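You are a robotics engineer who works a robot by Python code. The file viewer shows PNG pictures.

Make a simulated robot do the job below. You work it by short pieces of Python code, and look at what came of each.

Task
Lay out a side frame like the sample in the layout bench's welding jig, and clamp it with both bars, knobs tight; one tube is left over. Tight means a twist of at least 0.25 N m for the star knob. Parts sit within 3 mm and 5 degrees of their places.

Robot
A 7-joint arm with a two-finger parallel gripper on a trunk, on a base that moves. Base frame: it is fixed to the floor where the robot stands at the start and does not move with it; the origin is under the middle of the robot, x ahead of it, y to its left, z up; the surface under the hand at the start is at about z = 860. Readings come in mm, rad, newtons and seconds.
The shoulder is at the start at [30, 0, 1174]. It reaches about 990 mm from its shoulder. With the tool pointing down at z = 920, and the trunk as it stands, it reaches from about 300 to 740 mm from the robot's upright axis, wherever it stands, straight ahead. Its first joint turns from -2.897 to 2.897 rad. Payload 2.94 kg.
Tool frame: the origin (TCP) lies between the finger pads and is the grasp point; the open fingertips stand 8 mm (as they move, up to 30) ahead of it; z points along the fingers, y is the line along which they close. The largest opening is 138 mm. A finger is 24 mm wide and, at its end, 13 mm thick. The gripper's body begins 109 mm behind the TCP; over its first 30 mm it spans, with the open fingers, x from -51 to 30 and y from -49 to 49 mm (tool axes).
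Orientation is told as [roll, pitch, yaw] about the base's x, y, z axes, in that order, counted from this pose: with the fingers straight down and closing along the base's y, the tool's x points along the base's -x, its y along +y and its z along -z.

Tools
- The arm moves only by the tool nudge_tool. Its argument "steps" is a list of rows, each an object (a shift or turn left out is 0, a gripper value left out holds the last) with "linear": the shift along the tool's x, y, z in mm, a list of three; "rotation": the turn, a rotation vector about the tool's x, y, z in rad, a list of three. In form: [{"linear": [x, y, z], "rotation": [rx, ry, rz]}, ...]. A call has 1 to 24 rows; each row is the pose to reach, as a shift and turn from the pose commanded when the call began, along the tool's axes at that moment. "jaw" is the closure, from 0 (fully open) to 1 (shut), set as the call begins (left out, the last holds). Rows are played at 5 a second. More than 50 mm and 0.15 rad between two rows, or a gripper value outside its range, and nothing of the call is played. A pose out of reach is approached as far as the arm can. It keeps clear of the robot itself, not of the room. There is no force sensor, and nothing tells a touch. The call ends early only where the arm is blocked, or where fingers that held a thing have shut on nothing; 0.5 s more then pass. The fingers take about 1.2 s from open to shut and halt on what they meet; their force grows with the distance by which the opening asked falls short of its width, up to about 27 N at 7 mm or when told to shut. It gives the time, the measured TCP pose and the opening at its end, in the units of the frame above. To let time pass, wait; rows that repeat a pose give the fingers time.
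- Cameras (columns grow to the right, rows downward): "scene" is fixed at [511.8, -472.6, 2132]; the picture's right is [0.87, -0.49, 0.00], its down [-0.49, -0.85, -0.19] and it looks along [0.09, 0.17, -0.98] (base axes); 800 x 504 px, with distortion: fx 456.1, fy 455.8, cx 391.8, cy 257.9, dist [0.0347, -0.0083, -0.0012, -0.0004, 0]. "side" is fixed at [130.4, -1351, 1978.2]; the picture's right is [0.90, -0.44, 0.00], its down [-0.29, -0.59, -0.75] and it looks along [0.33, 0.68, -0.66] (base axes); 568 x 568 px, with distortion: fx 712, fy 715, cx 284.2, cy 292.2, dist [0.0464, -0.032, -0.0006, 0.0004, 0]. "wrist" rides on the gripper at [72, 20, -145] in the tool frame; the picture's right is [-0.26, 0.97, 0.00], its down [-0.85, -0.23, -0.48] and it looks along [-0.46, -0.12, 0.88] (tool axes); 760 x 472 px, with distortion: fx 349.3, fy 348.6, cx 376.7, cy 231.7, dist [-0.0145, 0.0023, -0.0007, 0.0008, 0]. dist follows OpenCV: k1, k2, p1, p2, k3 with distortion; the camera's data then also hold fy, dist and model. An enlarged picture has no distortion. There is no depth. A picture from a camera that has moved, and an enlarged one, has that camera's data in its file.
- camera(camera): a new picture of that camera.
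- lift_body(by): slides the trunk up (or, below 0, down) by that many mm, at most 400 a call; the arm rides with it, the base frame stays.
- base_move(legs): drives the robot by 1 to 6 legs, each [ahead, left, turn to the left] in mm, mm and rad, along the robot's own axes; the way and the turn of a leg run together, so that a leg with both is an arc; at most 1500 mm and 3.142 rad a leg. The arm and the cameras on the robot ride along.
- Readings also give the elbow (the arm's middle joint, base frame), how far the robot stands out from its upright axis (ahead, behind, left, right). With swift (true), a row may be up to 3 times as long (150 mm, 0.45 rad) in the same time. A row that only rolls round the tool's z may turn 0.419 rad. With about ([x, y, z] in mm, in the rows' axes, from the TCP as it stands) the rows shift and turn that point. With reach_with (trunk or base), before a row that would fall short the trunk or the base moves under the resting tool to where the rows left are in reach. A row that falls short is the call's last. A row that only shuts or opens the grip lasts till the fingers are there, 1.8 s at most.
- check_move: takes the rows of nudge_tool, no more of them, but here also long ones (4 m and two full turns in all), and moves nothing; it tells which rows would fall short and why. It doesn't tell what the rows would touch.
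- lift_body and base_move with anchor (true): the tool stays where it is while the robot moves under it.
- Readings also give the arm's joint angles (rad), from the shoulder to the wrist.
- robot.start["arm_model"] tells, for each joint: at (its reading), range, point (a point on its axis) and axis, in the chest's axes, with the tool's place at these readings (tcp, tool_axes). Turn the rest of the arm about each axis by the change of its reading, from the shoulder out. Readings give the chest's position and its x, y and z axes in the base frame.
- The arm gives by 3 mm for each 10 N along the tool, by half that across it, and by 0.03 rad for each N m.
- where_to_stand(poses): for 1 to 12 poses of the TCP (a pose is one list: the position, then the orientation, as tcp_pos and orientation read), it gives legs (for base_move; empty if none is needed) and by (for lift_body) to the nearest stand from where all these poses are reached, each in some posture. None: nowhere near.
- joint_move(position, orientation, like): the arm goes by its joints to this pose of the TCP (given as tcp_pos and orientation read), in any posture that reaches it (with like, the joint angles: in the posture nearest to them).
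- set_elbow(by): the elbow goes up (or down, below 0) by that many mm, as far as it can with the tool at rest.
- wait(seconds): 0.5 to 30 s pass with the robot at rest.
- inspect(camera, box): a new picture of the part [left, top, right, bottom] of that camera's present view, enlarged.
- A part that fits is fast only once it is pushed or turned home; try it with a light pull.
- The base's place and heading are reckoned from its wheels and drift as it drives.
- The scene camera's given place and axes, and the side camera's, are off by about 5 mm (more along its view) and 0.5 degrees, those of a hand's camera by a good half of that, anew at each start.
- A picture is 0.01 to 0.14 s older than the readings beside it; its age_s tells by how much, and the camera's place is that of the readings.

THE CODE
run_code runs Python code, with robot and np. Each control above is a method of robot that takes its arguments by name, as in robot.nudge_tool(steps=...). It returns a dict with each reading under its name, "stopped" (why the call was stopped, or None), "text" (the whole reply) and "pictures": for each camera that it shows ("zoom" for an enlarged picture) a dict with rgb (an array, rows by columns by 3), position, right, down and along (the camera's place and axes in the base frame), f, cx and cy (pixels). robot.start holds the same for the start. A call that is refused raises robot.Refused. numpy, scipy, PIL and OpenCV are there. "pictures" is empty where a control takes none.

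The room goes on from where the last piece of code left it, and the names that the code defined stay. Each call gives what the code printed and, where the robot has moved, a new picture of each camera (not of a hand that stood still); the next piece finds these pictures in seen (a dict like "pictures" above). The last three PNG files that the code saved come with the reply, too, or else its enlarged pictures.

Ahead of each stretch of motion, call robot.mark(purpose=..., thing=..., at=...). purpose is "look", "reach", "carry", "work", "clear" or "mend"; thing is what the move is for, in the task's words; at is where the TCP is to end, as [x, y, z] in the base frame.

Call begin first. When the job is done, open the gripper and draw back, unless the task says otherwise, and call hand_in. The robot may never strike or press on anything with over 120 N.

Request:
begin()

```text
The code runs in /workdir/runs/start0.
time: 0.0
tcp_pos: [369.6, 237.2, 1176.9]
orientation: [0.0, -0.001, 0.002]
opening: 138.1
joint angles: [-0.634, 0.105, -0.026, 1.792, 0.003, 1.244, 0.607]
elbow: [87.8, 41.8, 1530.1]
trunk travel left (down, up): [-394.0, 59.0]
robot x, y, heading: [-1.2, 1.4, -0.002]
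stands out: [420.0, 283.0, 330.0, 283.0]
chest position: [0.7, -0.9, 1174.0]
chest axes: [[1.0, 0.0, 0.0], [0.0, 1.0, 0.0], [0.0, 0.0, 1.0]]
at 0 s; pictures: scene, wrist, side
```

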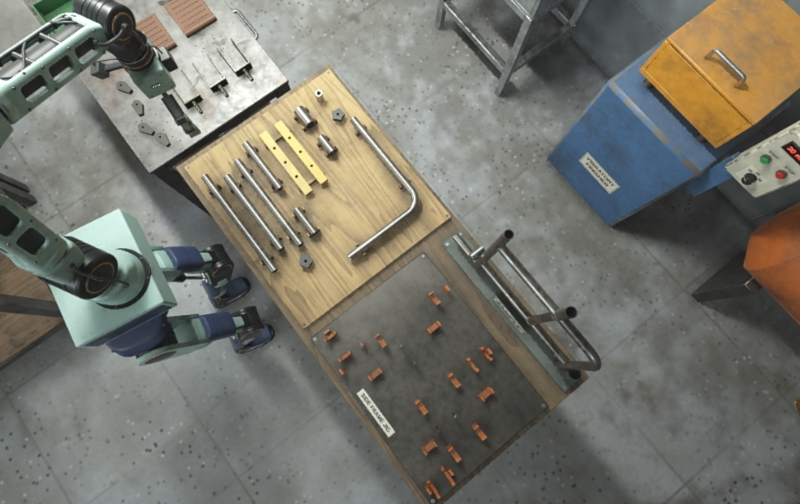

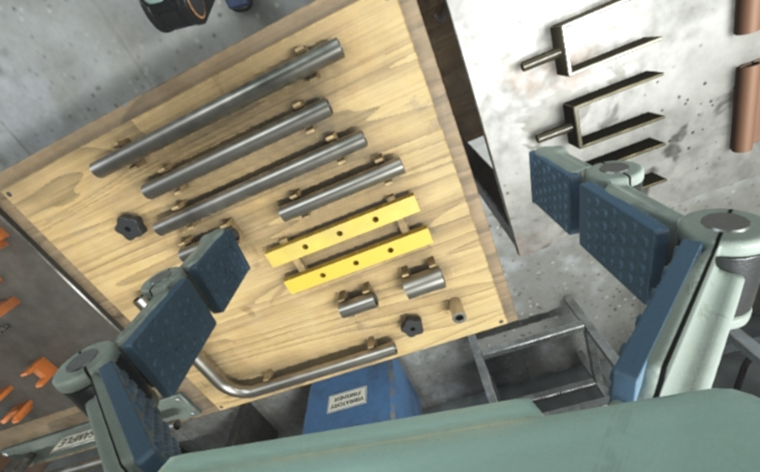

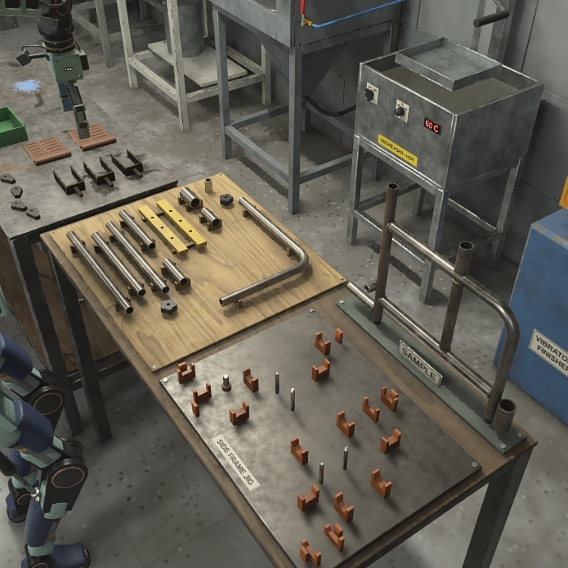

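```python
print(robot.start.keys())
print(robot.start['text'])
print(robot.start['arm_model'])
from PIL import Image
import cv2
def sv(p,n):
    Image.fromarray(p['rgb']).save(n)
r=robot.inspect(camera='side',box=[150,290,430,568]); z1=r['pictures']['zoom']; sv(z1,'a.png')
r=robot.inspect(camera='side',box=[310,170,568,460]); z2=r['pictures']['zoom']; sv(z2,'b.png')
r=robot.inspect(camera='side',box=[40,150,340,380]); z3=r['pictures']['zoom']; sv(z3,'c.png')
print(r['text']); print({k:v for k,v in z1.items() if k!='rgb'}, z1['rgb'].shape)
```

```text
dict_keys(['stopped', 'text', 'time', 'tcp_pos', 'orientation', 'opening', 'joint angles', 'elbow', 'trunk travel left (down, up)', 'robot x, y, heading', 'stands out', 'chest position', 'chest axes', 'pictures', 'arm_model'])
time: 0.0
tcp_pos: [369.6, 237.2, 1176.9]
orientation: [0.0, -0.001, 0.002]
opening: 138.1
joint angles: [-0.634, 0.105, -0.026, 1.792, 0.003, 1.244, 0.607]
elbow: [87.8, 41.8, 1530.1]
trunk travel left (down, up): [-394.0, 59.0]
robot x, y, heading: [-1.2, 1.4, -0.002]
stands out: [420.0, 283.0, 330.0, 283.0]
chest position: [0.7, -0.9, 1174.0]
chest axes: [[1.0, 0.0, 0.0], [0.0, 1.0, 0.0], [0.0, 0.0, 1.0]]
{'at': [-0.6339, 0.10455, -0.02548, 1.79245, 0.00279, 1.24459, 0.60755], 'range': [[-2.86234, 2.86234], [-1.46608, 2.05949], [-2.56563, 2.56563], [0.03491, 2.56563], [-2.86234, 2.86234], [-2.00713, 2.00713], [-3.00197, 3.00197]], 'point': [[30.0, 0.0, -140.0], [30.0, 0.0, 0.0], [39.1, 6.7, 107.4], [88.2, 41.7, 354.5], [184.2, 108.6, 351.0], [369.4, 237.3, 274.7], [369.4, 237.3, 204.7]], 'axis': [[0.0, 0.0, -1.0], [-0.5922, 0.8058, 0.0], [0.0841, 0.0618, 0.9945], [-0.5716, 0.8205, -0.0027], [0.7777, 0.5408, -0.3204], [-0.5709, 0.821, 0.0], [0.0001, 0.0, -1.0]], 'slides': [False, False, False, False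, False, False, False], 'tcp': [369.4, 237.3, 2.7], 'tool_axes': [[-1.0, 0.0, -0.0001], [0.0, 1.0, 0.0], [0.0001, 0.0, -1.0]]}
1.90 times; it has an f, cx and cy of its own
{'position': array([  130.4, -1351. ,  1978.2]), 'right': array([ 0.8997, -0.4364,  0.    ]), 'down': array([-0.2872, -0.5921, -0.7529]), 'along': array([ 0.3286,  0.6774, -0.6581]), 'f': 1447.1, 'cx': 272.3, 'cy': 8.6, 'age_s': 0.119} (568, 568, 3)
at 0 s; pictures: a.png, b.png, c.png
```

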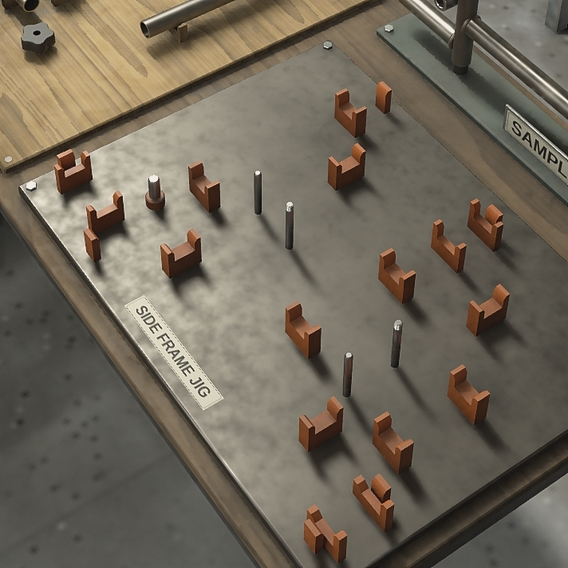

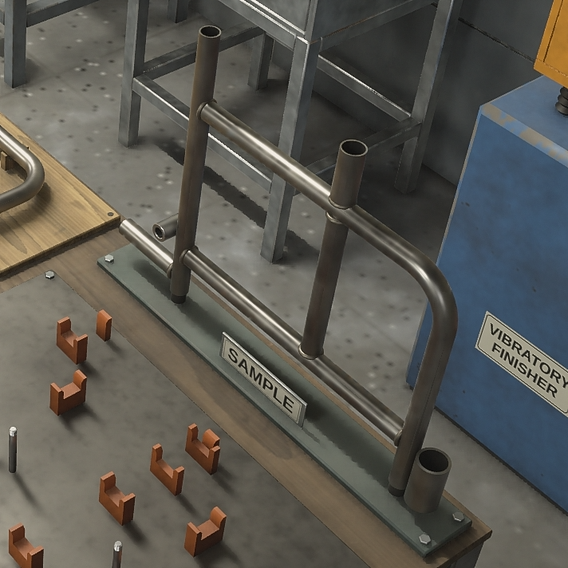

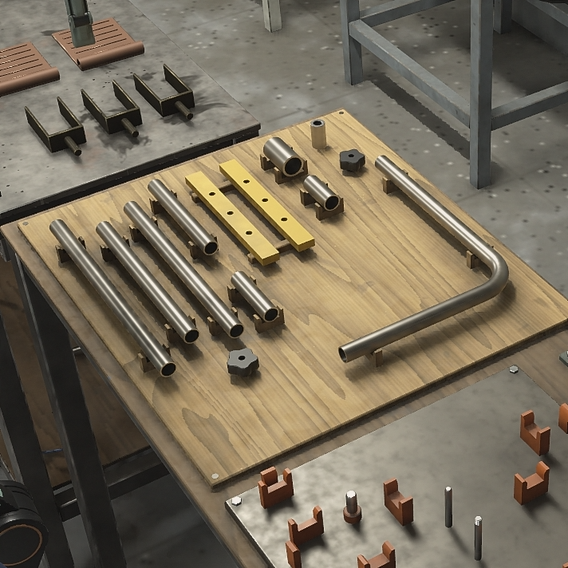

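```python
r=robot.inspect(camera='scene',box=[290,240,570,504]); s1=r['pictures']['zoom']; sv(s1,'a.png');print(r['text'])
r=robot.inspect(camera='scene',box=[420,200,640,410]); s2=r['pictures']['zoom']; sv(s2,'b.png')
r=robot.inspect(camera='scene',box=[170,60,460,330]); s3=r['pictures']['zoom']; sv(s3,'c.png')
print({k:v for k,v in s1.items() if k!='rgb'}, s1['rgb'].shape)
print({c:{k:v for k,v in p.items() if k!='rgb'} for c,p in robot.start['pictures'].items()})
```

```text
1.93 times; it has an f, cx and cy of its own
{'position': array([ 511.8, -472.6, 2132. ]), 'right': array([ 0.8691, -0.4946,  0.    ]), 'down': array([-0.4855, -0.8533, -0.1904]), 'along': array([ 0.0942,  0.1655, -0.9817]), 'f': 879.2, 'cx': 326.8, 'cy': 34.4, 'age_s': 0.103} (506, 800, 3)
{'scene': {'position': array([ 511.8, -472.6, 2132. ]), 'right': array([ 0.8691, -0.4946,  0.    ]), 'down': array([-0.4855, -0.8533, -0.1904]), 'along': array([ 0.0942,  0.1655, -0.9817]), 'f': 456.1, 'cx': 391.8, 'cy': 257.9, 'fy': 455.8, 'dist': array([ 0.0347, -0.0083, -0.0012, -0.0004,  0.    ]), 'model': 'radial', 'age_s': 0.103}, 'wrist': {'position': array([ 299.1,  256.4, 1321. ]), 'right': array([2.625e-01, 9.650e-01, 1.000e-04]), 'down': array([ 0.8484, -0.2308,  0.4762]), 'along': array([ 0.4595, -0.1249, -0.8794]), 'f': 349.3, 'cx': 376.7, 'cy': 231.7, 'fy': 348.6, 'dist': array([-0.0145,  0.0023, -0.0007,  0.0008,  0.    ]), 'model': 'radial', 'age_s': 0.106}, 'side': {'position': array([  130.4, -1351. ,  1978.2]), 'right': array([ 0.8997, -0.4364,  0.    ]), 'down': array([-0.2872, -0.5921, -0.7529]), 'along': array([ 0.3286,  0.6774, -0.6581]), 'f': 712.0, 'cx': 284.2, 'cy': 292.2, 'fy': 715.0, 'dist': array([ 0.0464, -0.032 , -0.0006,  0.0004,  0.    ]), 'model': 'radial', 'age_s': 0.119}}
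at 0 s; pictures: a.png, b.png, c.png
```

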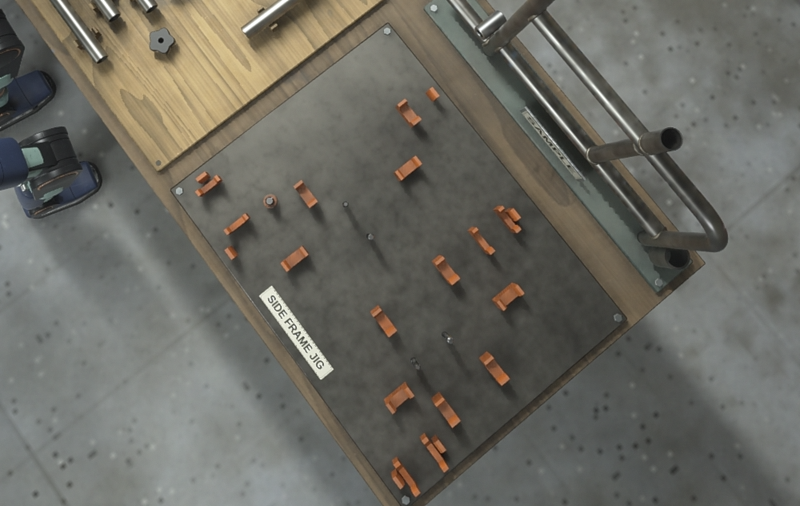

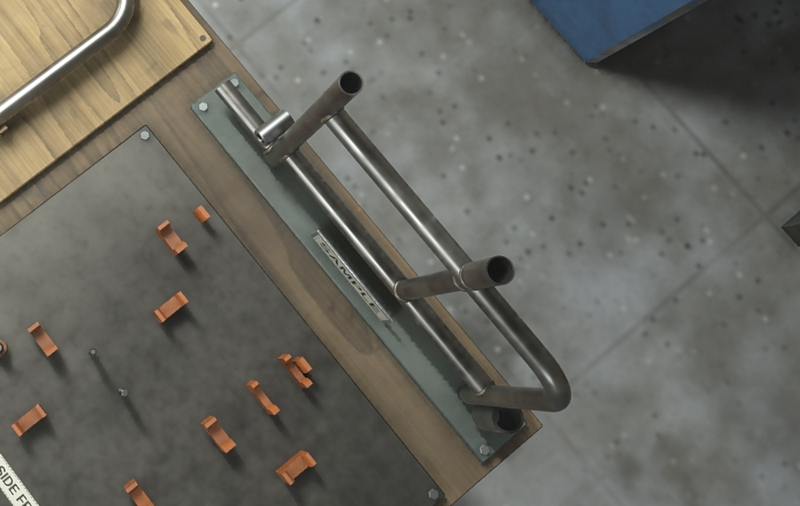

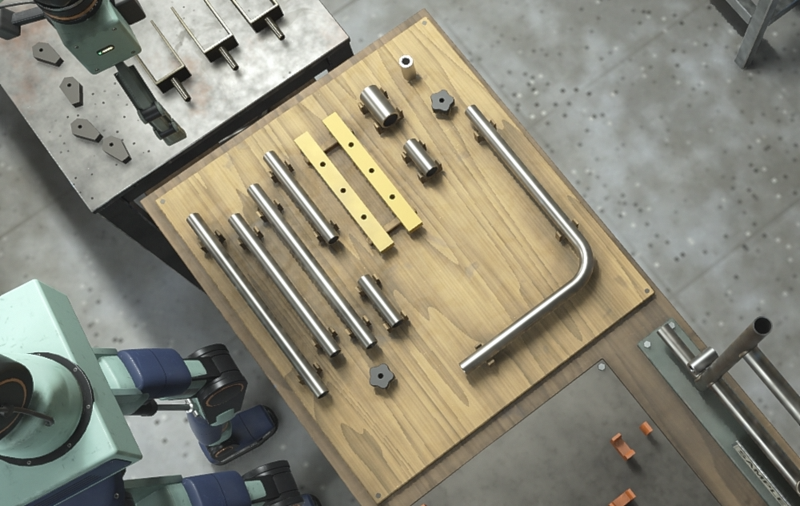

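```python
def proj(p,X):
    X=np.asarray(X,float); d=X-p['position']
    x=d@p['right']; y=d@p['down']; z=d@p['along']
    x=x/z;y=y/z
    if 'dist' in p:
        k1,k2,p1,p2,k3=p['dist']; r2=x*x+y*y; s=1+k1*r2+k2*r2**2+k3*r2**3
        x,y=x*s+2*p1*x*y+p2*(r2+2*x*x), y*s+p1*(r2+2*y*y)+2*p2*x*y
    return np.stack([p['f']*x+p['cx'],p.get('fy',p['f'])*y+p['cy']],-1)
def ray(p,uv):
    uv=np.asarray(uv,float)
    K=np.array([[p['f'],0,p['cx']],[0,p.get('fy',p['f']),p['cy']],[0,0,1]])
    n=cv2.undistortPoints(uv.reshape(-1,1,2),K,np.array(p.get('dist',np.zeros(5)),float)).reshape(uv.shape)
    d=n[...,0:1]*p['right']+n[...,1:2]*p['down']+p['along']
    return d/np.linalg.norm(d,axis=-1,keepdims=True)
def onz(p,uv,z):
    d=ray(p,uv); t=(z-p['position'][2])/d[...,2:3]
    return p['position']+t*d
def tri(*obs):
    A=np.zeros((3,3));b=np.zeros(3)
    for p,uv in obs:
        d=ray(p,uv);M=np.eye(3)-np.outer(d,d);A+=M;b+=M@p['position']
    X=np.linalg.solve(A,b)
    e=[np.linalg.norm(np.cross(X-p['position'],ray(p,uv))) for p,uv in obs]
    return X,np.round(e,1)
def mosaic(cam,box,zoom=6):
    base=robot.camera(camera=cam)['pictures'][cam]
    H,W=base['rgb'].shape[:2]
    f=base['f']*zoom
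    out=dict(position=base['position'],right=base['right'],down=base['down'],along=base['along'],f=f,cx=(base['cx']-box[0])*zoom,cy=(base['cy']-box[1])*zoom)
    w=int((box[2]-box[0])*zoom);h=int((box[3]-box[1])*zoom)
    img=np.zeros((h,w,3),np.uint8)
    tw,th=W/zoom,H/zoom
    nx=int(np.ceil((box[2]-box[0]-tw)/(tw*.9)))+1; ny=int(np.ceil((box[3]-box[1]-th)/(th*.9)))+1
    for x in np.linspace(box[0],box[2]-tw,nx):
        for y in np.linspace(box[1],box[3]-th,ny):
            z=robot.inspect(camera=cam,box=[int(round(x)),int(round(y)),int(round(x+tw)),int(round(y+th))])['pictures']['zoom']
            s=f/z['f']
            M=np.array([[s,0,out['cx']-s*z['cx']],[0,s,out['cy']-s*z['cy']]])
            t=cv2.warpAffine(z['rgb'],M,(w,h),flags=cv2.INTER_CUBIC)
            m=np.zeros(z['rgb'].shape[:2],np.uint8);m[3:-3,3:-3]=255
            m=cv2.warpAffine(m,M,(w,h),flags=cv2.INTER_NEAREST)>0
            img[m]=t[m]
    out['rgb']=img
    return out
import time
t=time.time()
SC=mosaic('scene',[165,55,615,504]); print(time.time()-t)
SD=mosaic('side',[30,160,545,568]); print(time.time()-t)
def ortho(p,x0,x1,y0,y1,z,s=1.0,R=np.eye(2),O=np.zeros(2)):
    # picture: up = +x, left = +y
    xs=np.arange(x1,x0,-1/s); ys=np.arange(y1,y0,-1/s)
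    X,Y=np.meshgrid(xs,ys,indexing='ij')
    P=np.stack([X,Y],-1)@R.T+O
    uv=proj(p,np.concatenate([P,np.full(X.shape+(1,),z)],-1)).astype(np.float32)
    return cv2.remap(p['rgb'],uv[...,0],uv[...,1],cv2.INTER_AREA if False else cv2.INTER_LINEAR)
Image.fromarray(ortho(SC,200,1100,-1000,400,860,1)).save('a.png')
Image.fromarray(ortho(SD,200,1100,-1000,400,860,1)).save('b.png')
import pickle; pickle.dump((SC,SD),open('m0.pkl','wb'))
```

```text
21.06685781478882
43.12800073623657
at 0 s; pictures: a.png, b.png
```

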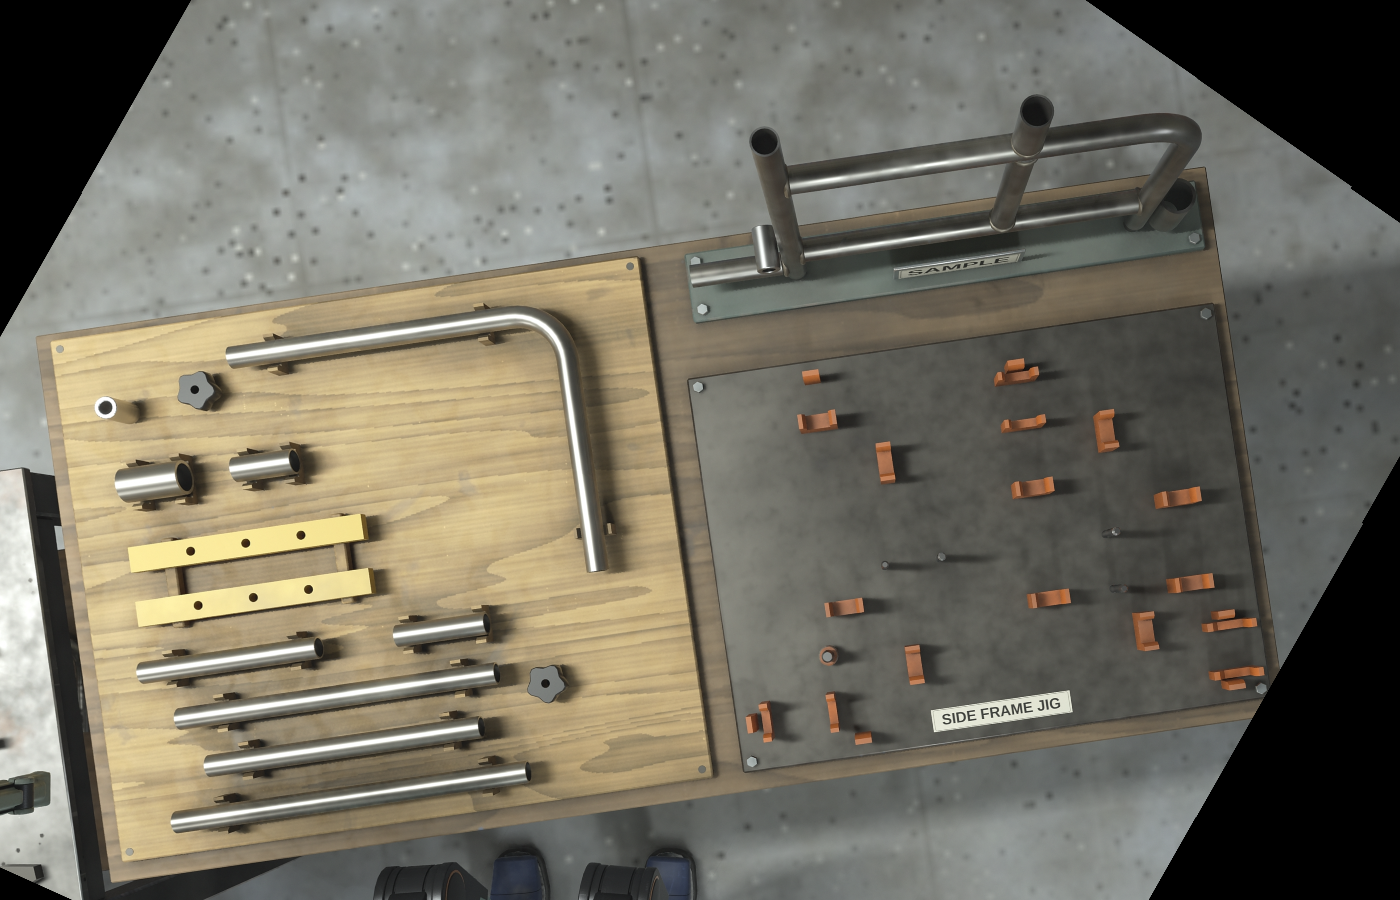

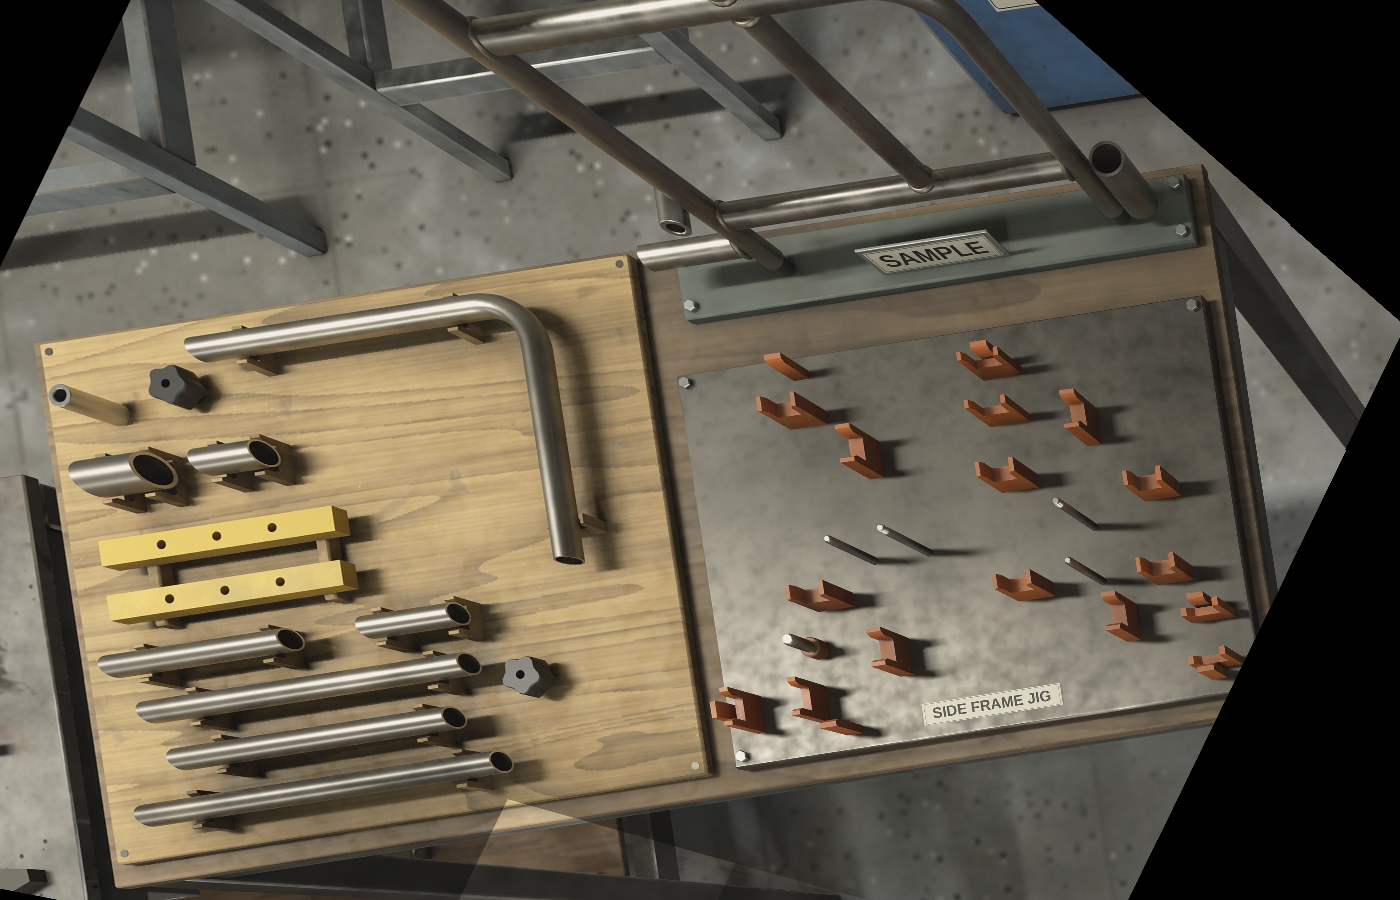

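```python
W0=mosaic('wrist',[0,0,760,472],zoom=3)
sv(W0,'a.png')
th=np.radians(8.3); R0=np.array([[np.cos(th),-np.sin(th)],[np.sin(th),np.cos(th)]])
Image.fromarray(ortho(SC,240,700,-960,-360,875,2.5,R0)).save('b.png')
Image.fromarray(SD['rgb'][800:,650:2800]).save('c.png')
```

```text
at 0 s; pictures: b.png
```

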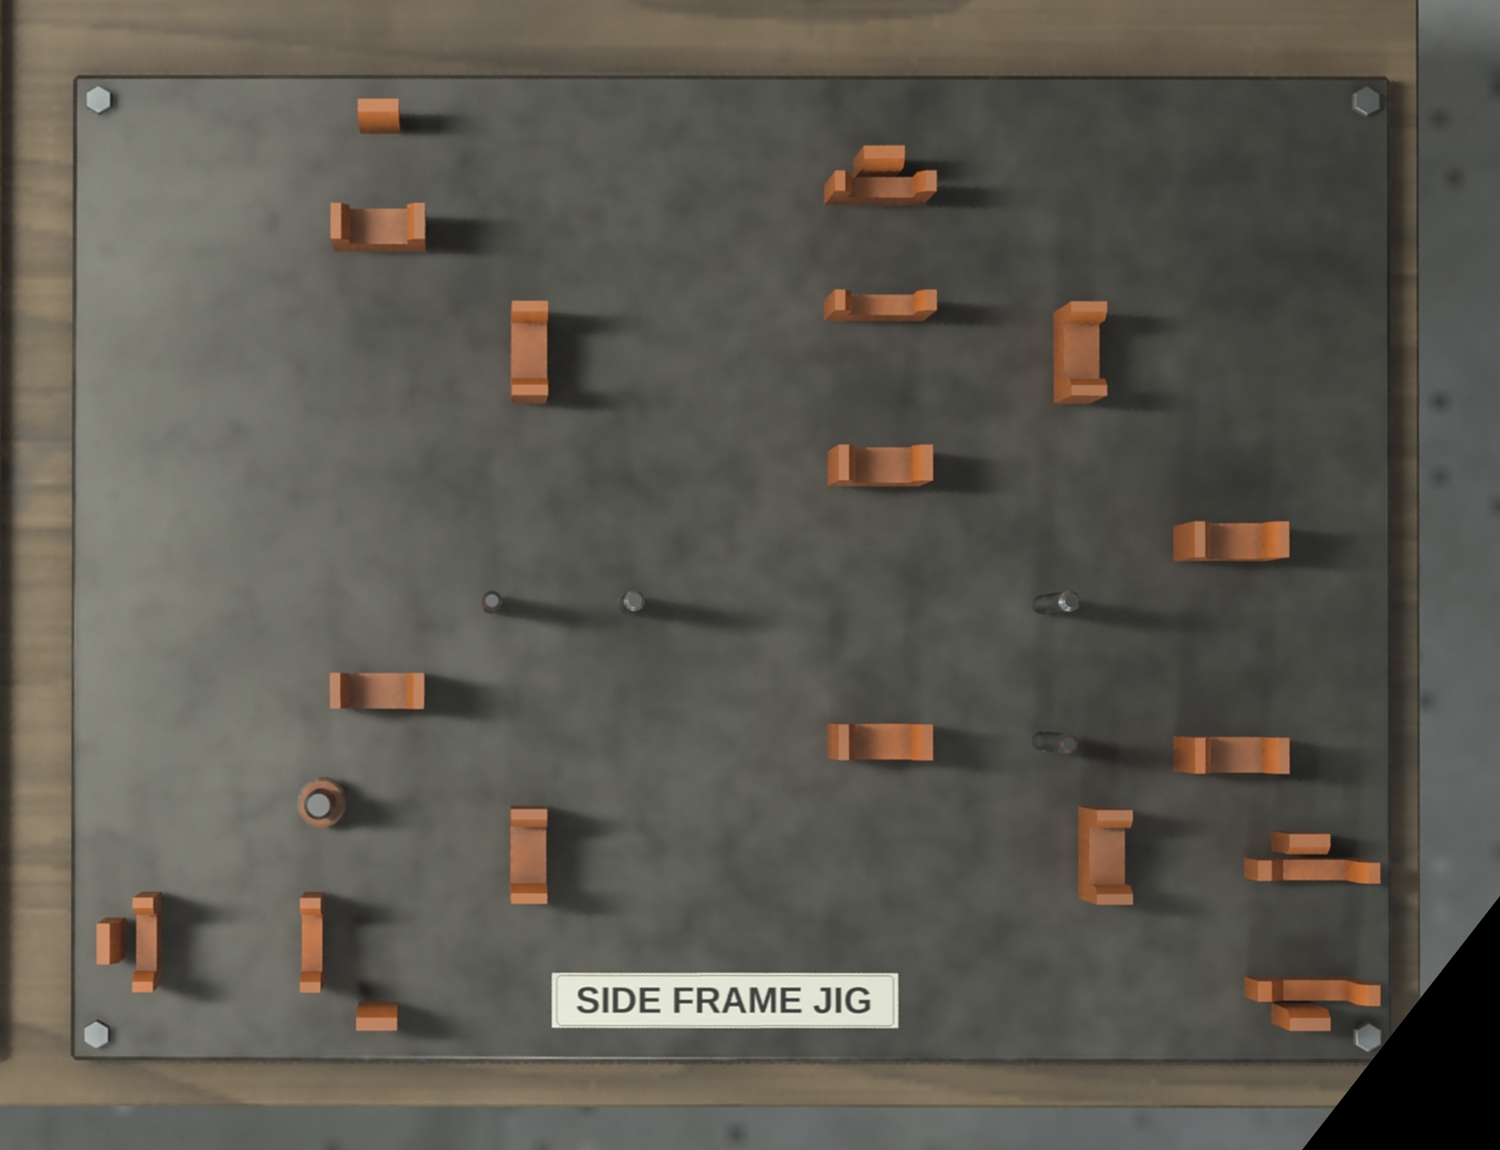

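View /workdir/runs/start0/a.png

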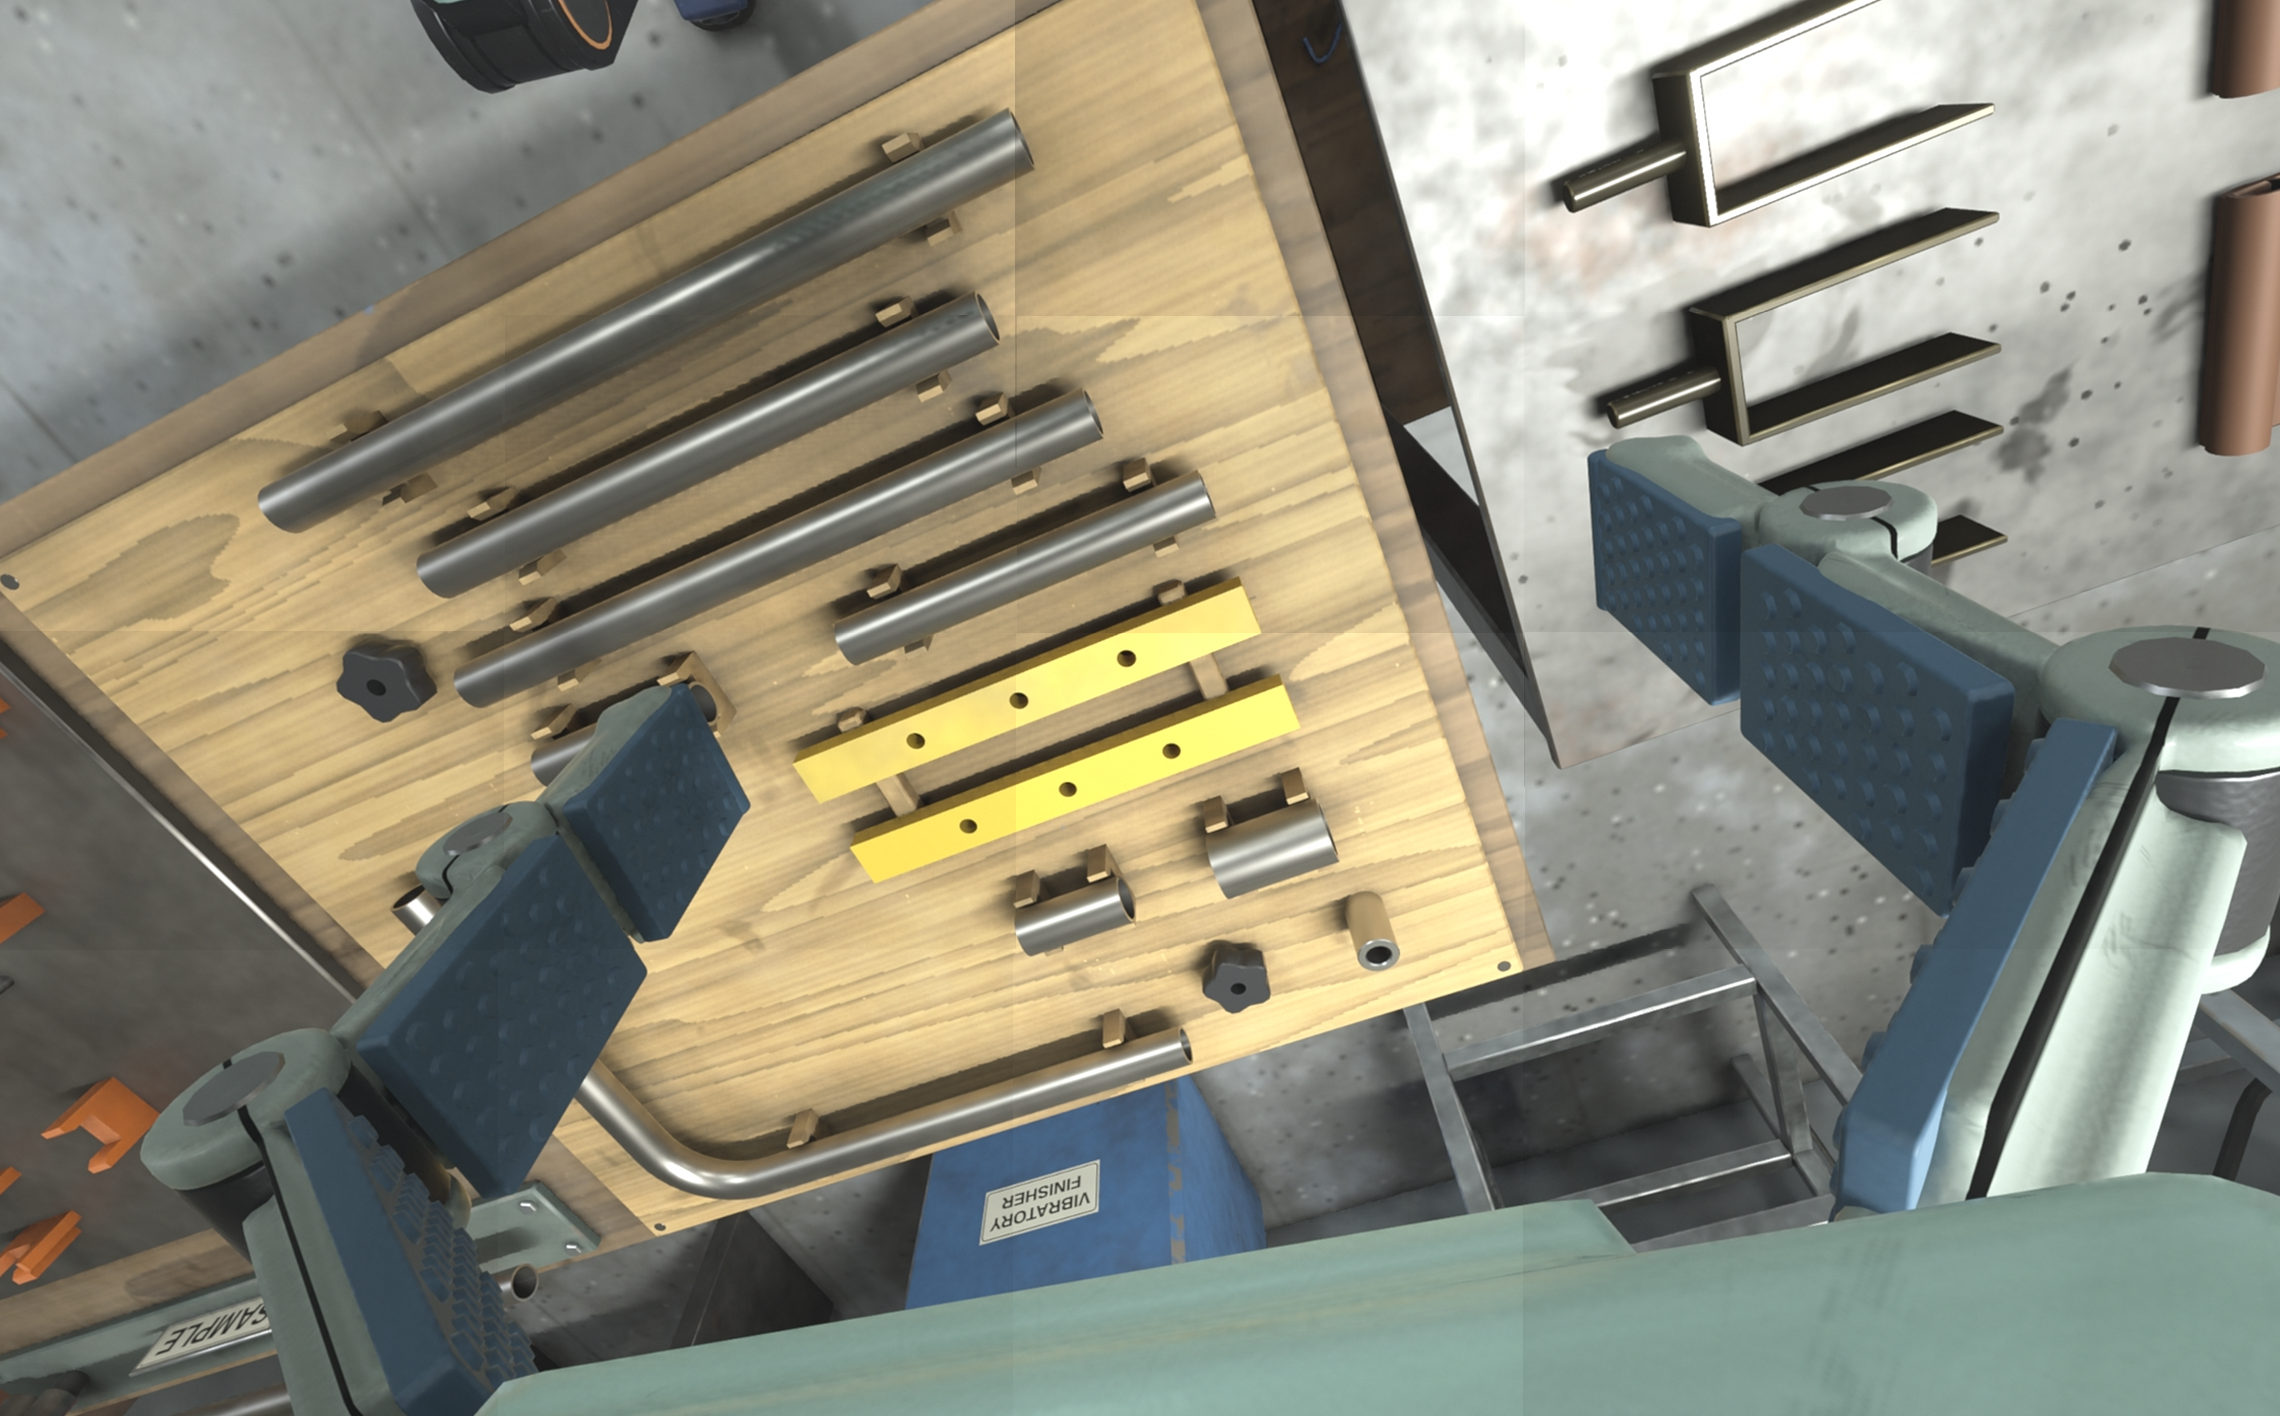

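View /workdir/runs/start0/c.png

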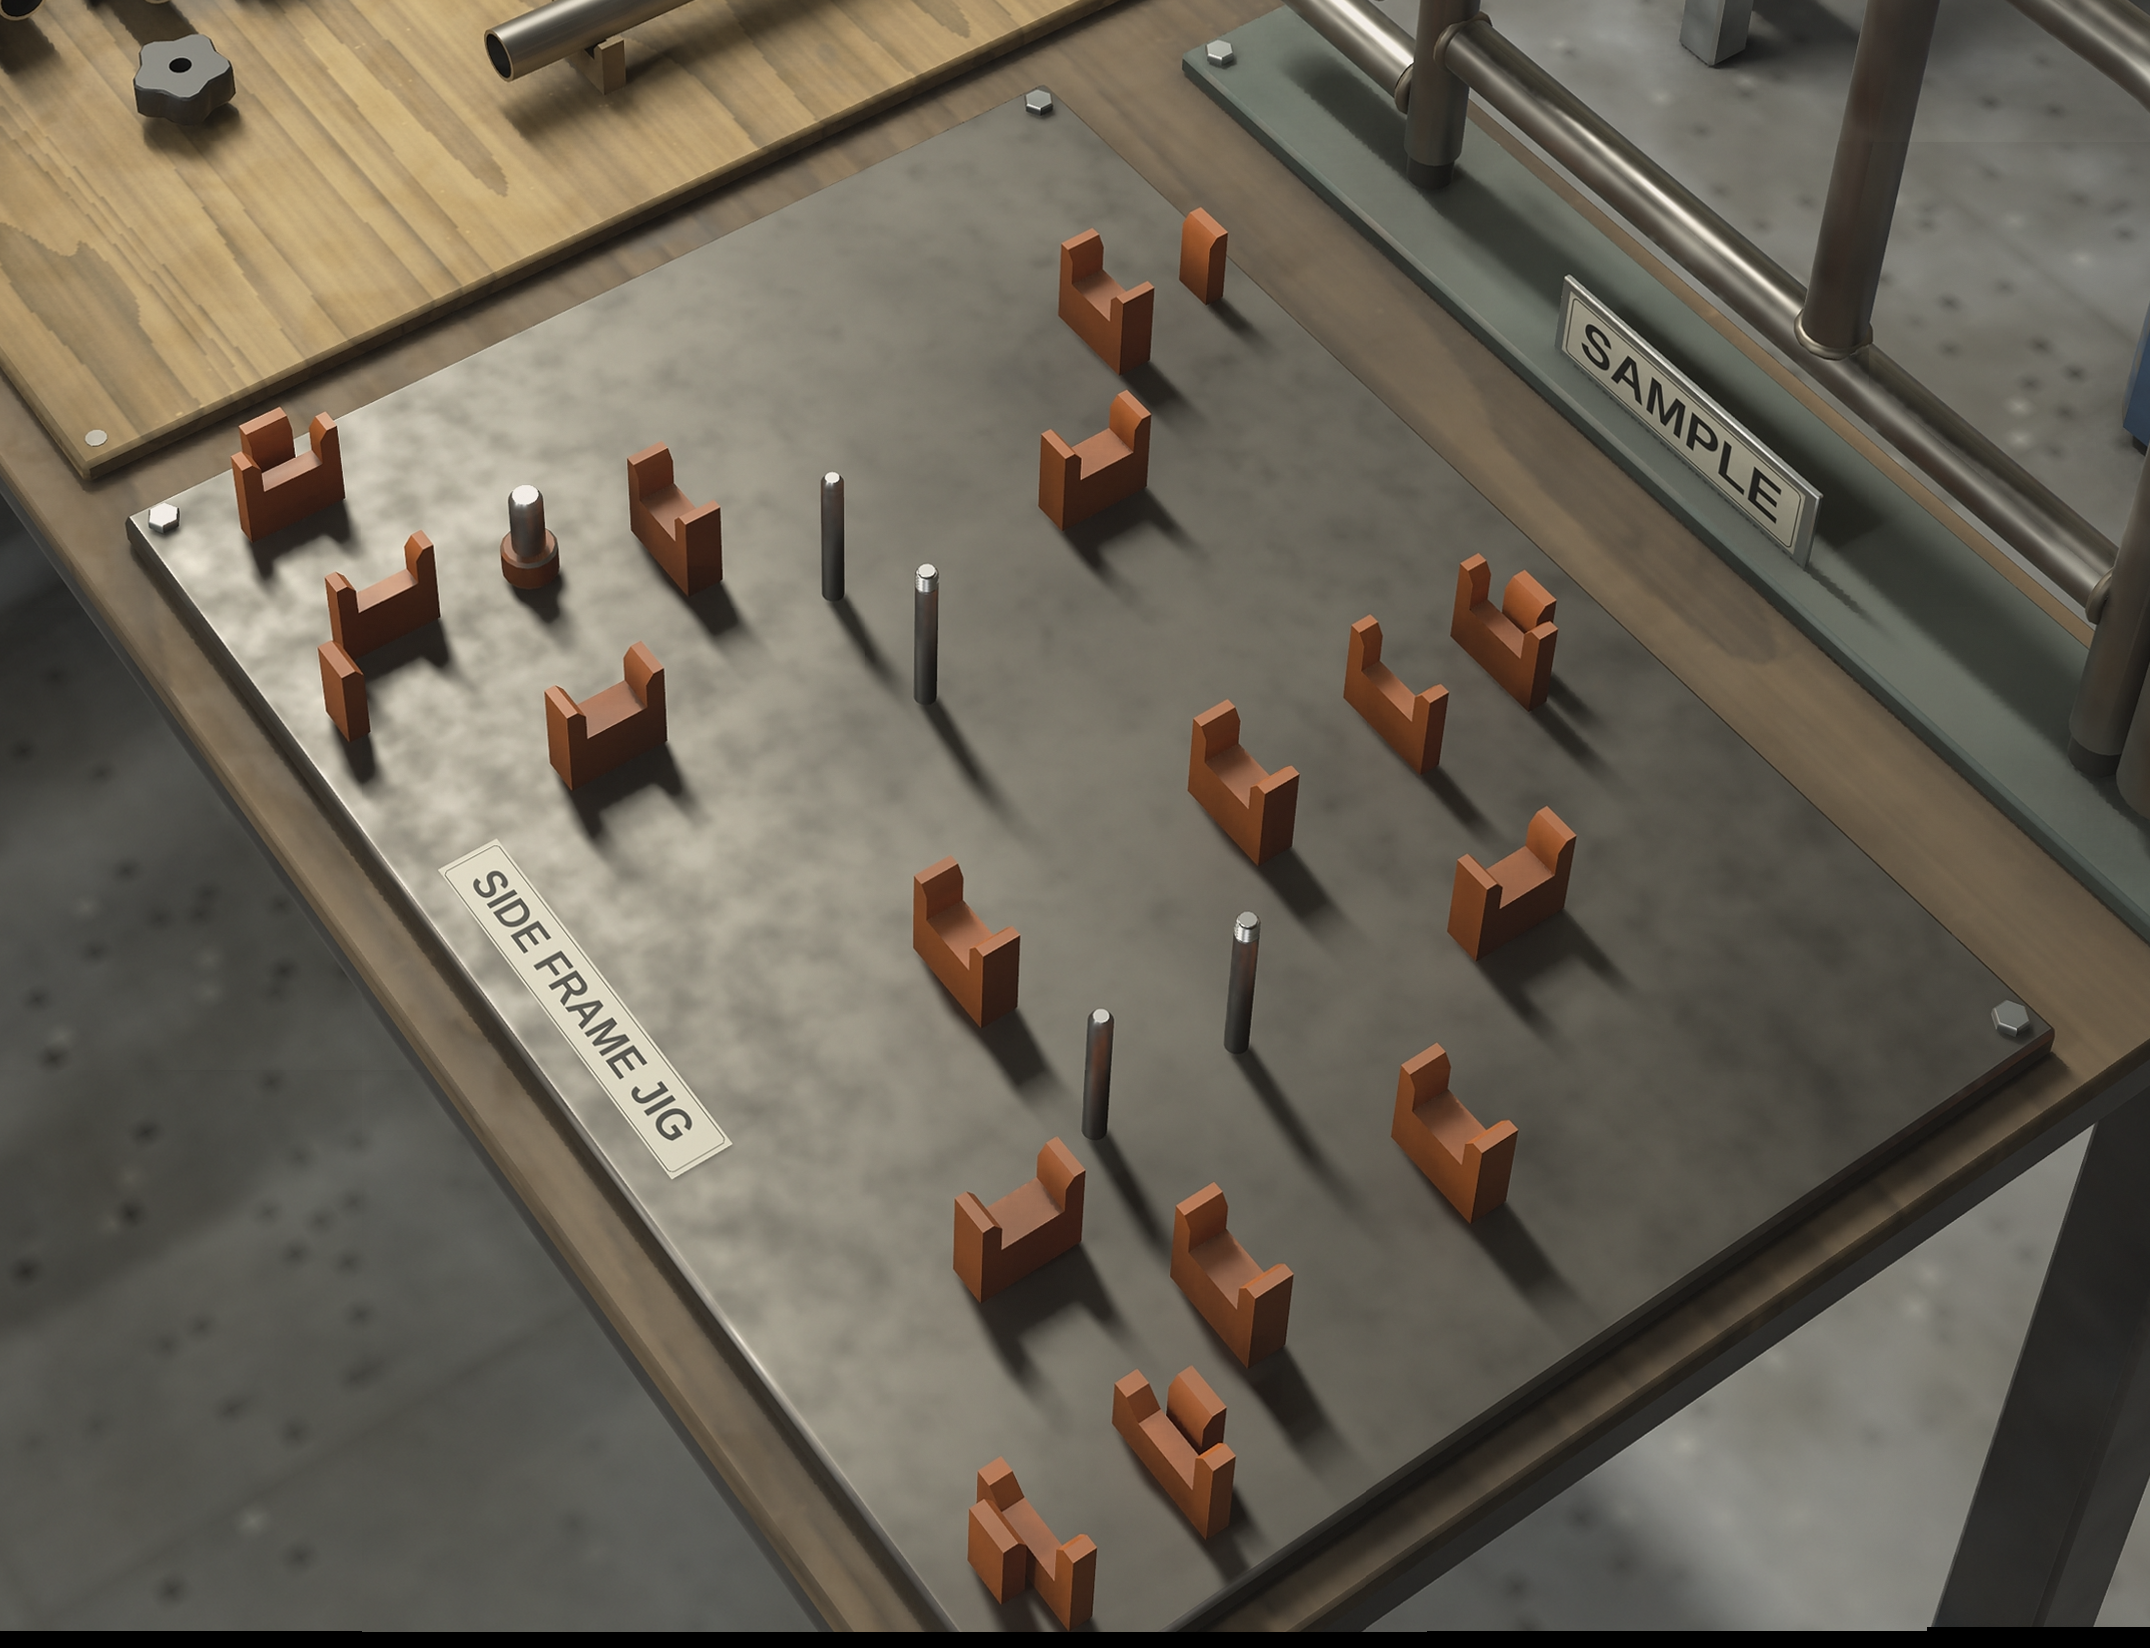

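```python
def o2uv(p,c,r): return proj(p,np.array([1100-r,400-c,860.]))
L0={ # ortho coords scene, side, wrist px
'sNL':((129.5,851.5),(124.5,853.5),None),
'sFL':((60,349),(49,351.5),(1504,966)),
'sFR':((630,266),(619.5,264),(659,1227)),
'sNR':((702,769),(695,765),(9,582)),
'h1a':((198,605),(169.5,598.5),(1126,658)),
'h1b':((253,597),(224.5,590),(1018,700)),
'h1c':((308.5,589),(280,581.5),(915,741)),
'h2a':((190.5,551),(161,544),(1171,751)),
'h2b':((245.5,543),(216.5,536),(1067,789)),
'h2c':((301,535),(272,527),(968,826)),
'k1':((545.5,683.5),(520,674.5),(376,687)),
'k2':((194.5,389.5),(165.5,383),(1238,988)),
'boss':((105.5,407.5),(60,395.5),(1378,954)),
'jFL':((698,386.5),(684,382),None),
'jFR':((1205.5,313),(1191.5,303.5),None),
'jNL':((751.5,761.5),(740.5,755.5),None),
'pin':((827,657),(787,638.5),None),
'gA':((885,565),(826.5,538.5),None),
'stA':((941.5,556.5),(879.5,527),None),
'stB':((1115.5,532),(1056,501.5),None),
'gB':((1124,588.5),(1068,560.5),None),
}
LM={}
for k,(a,b,c) in L0.items():
    obs=[(SC,o2uv(SC,*a)),(SD,o2uv(SD,*b))]
    X,e=tri(*obs)
    s=f'{k} {X.round(1)} {e}'
    if c: 
        X2,e=tri(*obs,(W0,np.array(c,float))); s+=f' | {X2.round(1)} {e}'
    LM[k]=X
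    print(s)
def patch(p,X,h=12,s=10):
    return ortho(p,X[0]-h,X[0]+h,X[1]-h,X[1]+h,X[2],s)
rows=[]
for k,(a,b,c) in L0.items():
    ims=[patch(SC,onz(SC,o2uv(SC,*a),LM[k][2]),12,7),patch(SD,onz(SD,o2uv(SD,*b),LM[k][2]),12,7)]
    ims.append(patch(W0,onz(W0,np.array(c,float),LM[k][2]),12,7) if c else ims[0]*0)
    ims=[i[:168,:168].copy() for i in ims]
    cv2.putText(ims[0],k,(2,14),0,.5,(255,0,0),1)
    rows.append(np.hstack(ims))
Image.fromarray(np.hstack([np.vstack(rows[i:i+7]) for i in (0,7,14)])).save('p1.png')
r=robot.inspect(camera='side',box=[0,290,280,568]); sv(r['pictures']['zoom'],'p2.png')
r=robot.inspect(camera='scene',box=[0,150,400,504]); sv(r['pictures']['zoom'],'p3.png')
```

```text
sNL [247.6 269.8 862.9] [1.6 1.6]
sFL [746.4 335.8 868.9] [3.2 3.2] | [751.1 344.7 866.7] [ 7.5  5.4 10.6]
sFR [ 829.9 -231.7  871.7] [1.3 1.3] | [ 836.4 -225.5  867.2] [6.9 4.2 9.8]
sNR [ 332.9 -303.4  869.2] [0.5 0.5] | [ 335.9 -300.7  864.7] [4.6 2.  6.1]
h1a [493.5 187.5 889.4] [2.1 2.1] | [498.1 194.3 885.7] [5.9 5.  9.1]
h1b [501.5 133.4 889.9] [1.9 1.9] | [506.  139.8 886.2] [5.7 4.8 8.8]
h1c [509.5  78.9 890.4] [1.8 1.8] | [514.2  85.1 886.5] [5.7 4.7 8.9]
h2a [546.2 194.2 890.5] [2.1 2.1] | [551.  201.7 887. ] [6.4 5.  9.6]
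h2b [554.1 140.6 890.4] [2.1 2.1] | [558.8 147.3 887. ] [6.1 5.  9.4]
h2c [562.2  85.8 891.1] [1.7 1.7] | [567.2  92.9 887. ] [6.3 4.6 9.4]
k1 [ 418.2 -152.8  889.4] [0.6 0.6] | [ 422.2 -148.8  885.1] [4.8 3.5 7.4]
k2 [703.5 190.7 890. ] [2.5 2.5] | [708.6 199.  886.8] [ 7.  5. 10.]
boss [683.2 267.8 906.6] [3. 3.] | [687.6 275.8 904.5] [6.9 5.3 9.9]
jFL [ 710.2 -299.9  876.3] [0.8 0.8]
jFR [ 783.8 -801.   879.5] [1.1 1.1]
jNL [ 341.2 -353.1  874.3] [0.7 0.7]
pin [ 446.4 -429.   909.1] [0.7 0.7]
gA [ 534.1 -484.5  930.2] [0.4 0.4]
stA [ 542.5 -537.8  935.1] [0.9 0.9]
stB [ 566.  -701.9  934.6] [1.4 1.4]
gB [ 512.6 -710.6  930.4] [1.2 1.2]
at 0 s; pictures: p1.png, p2.png, p3.png
```

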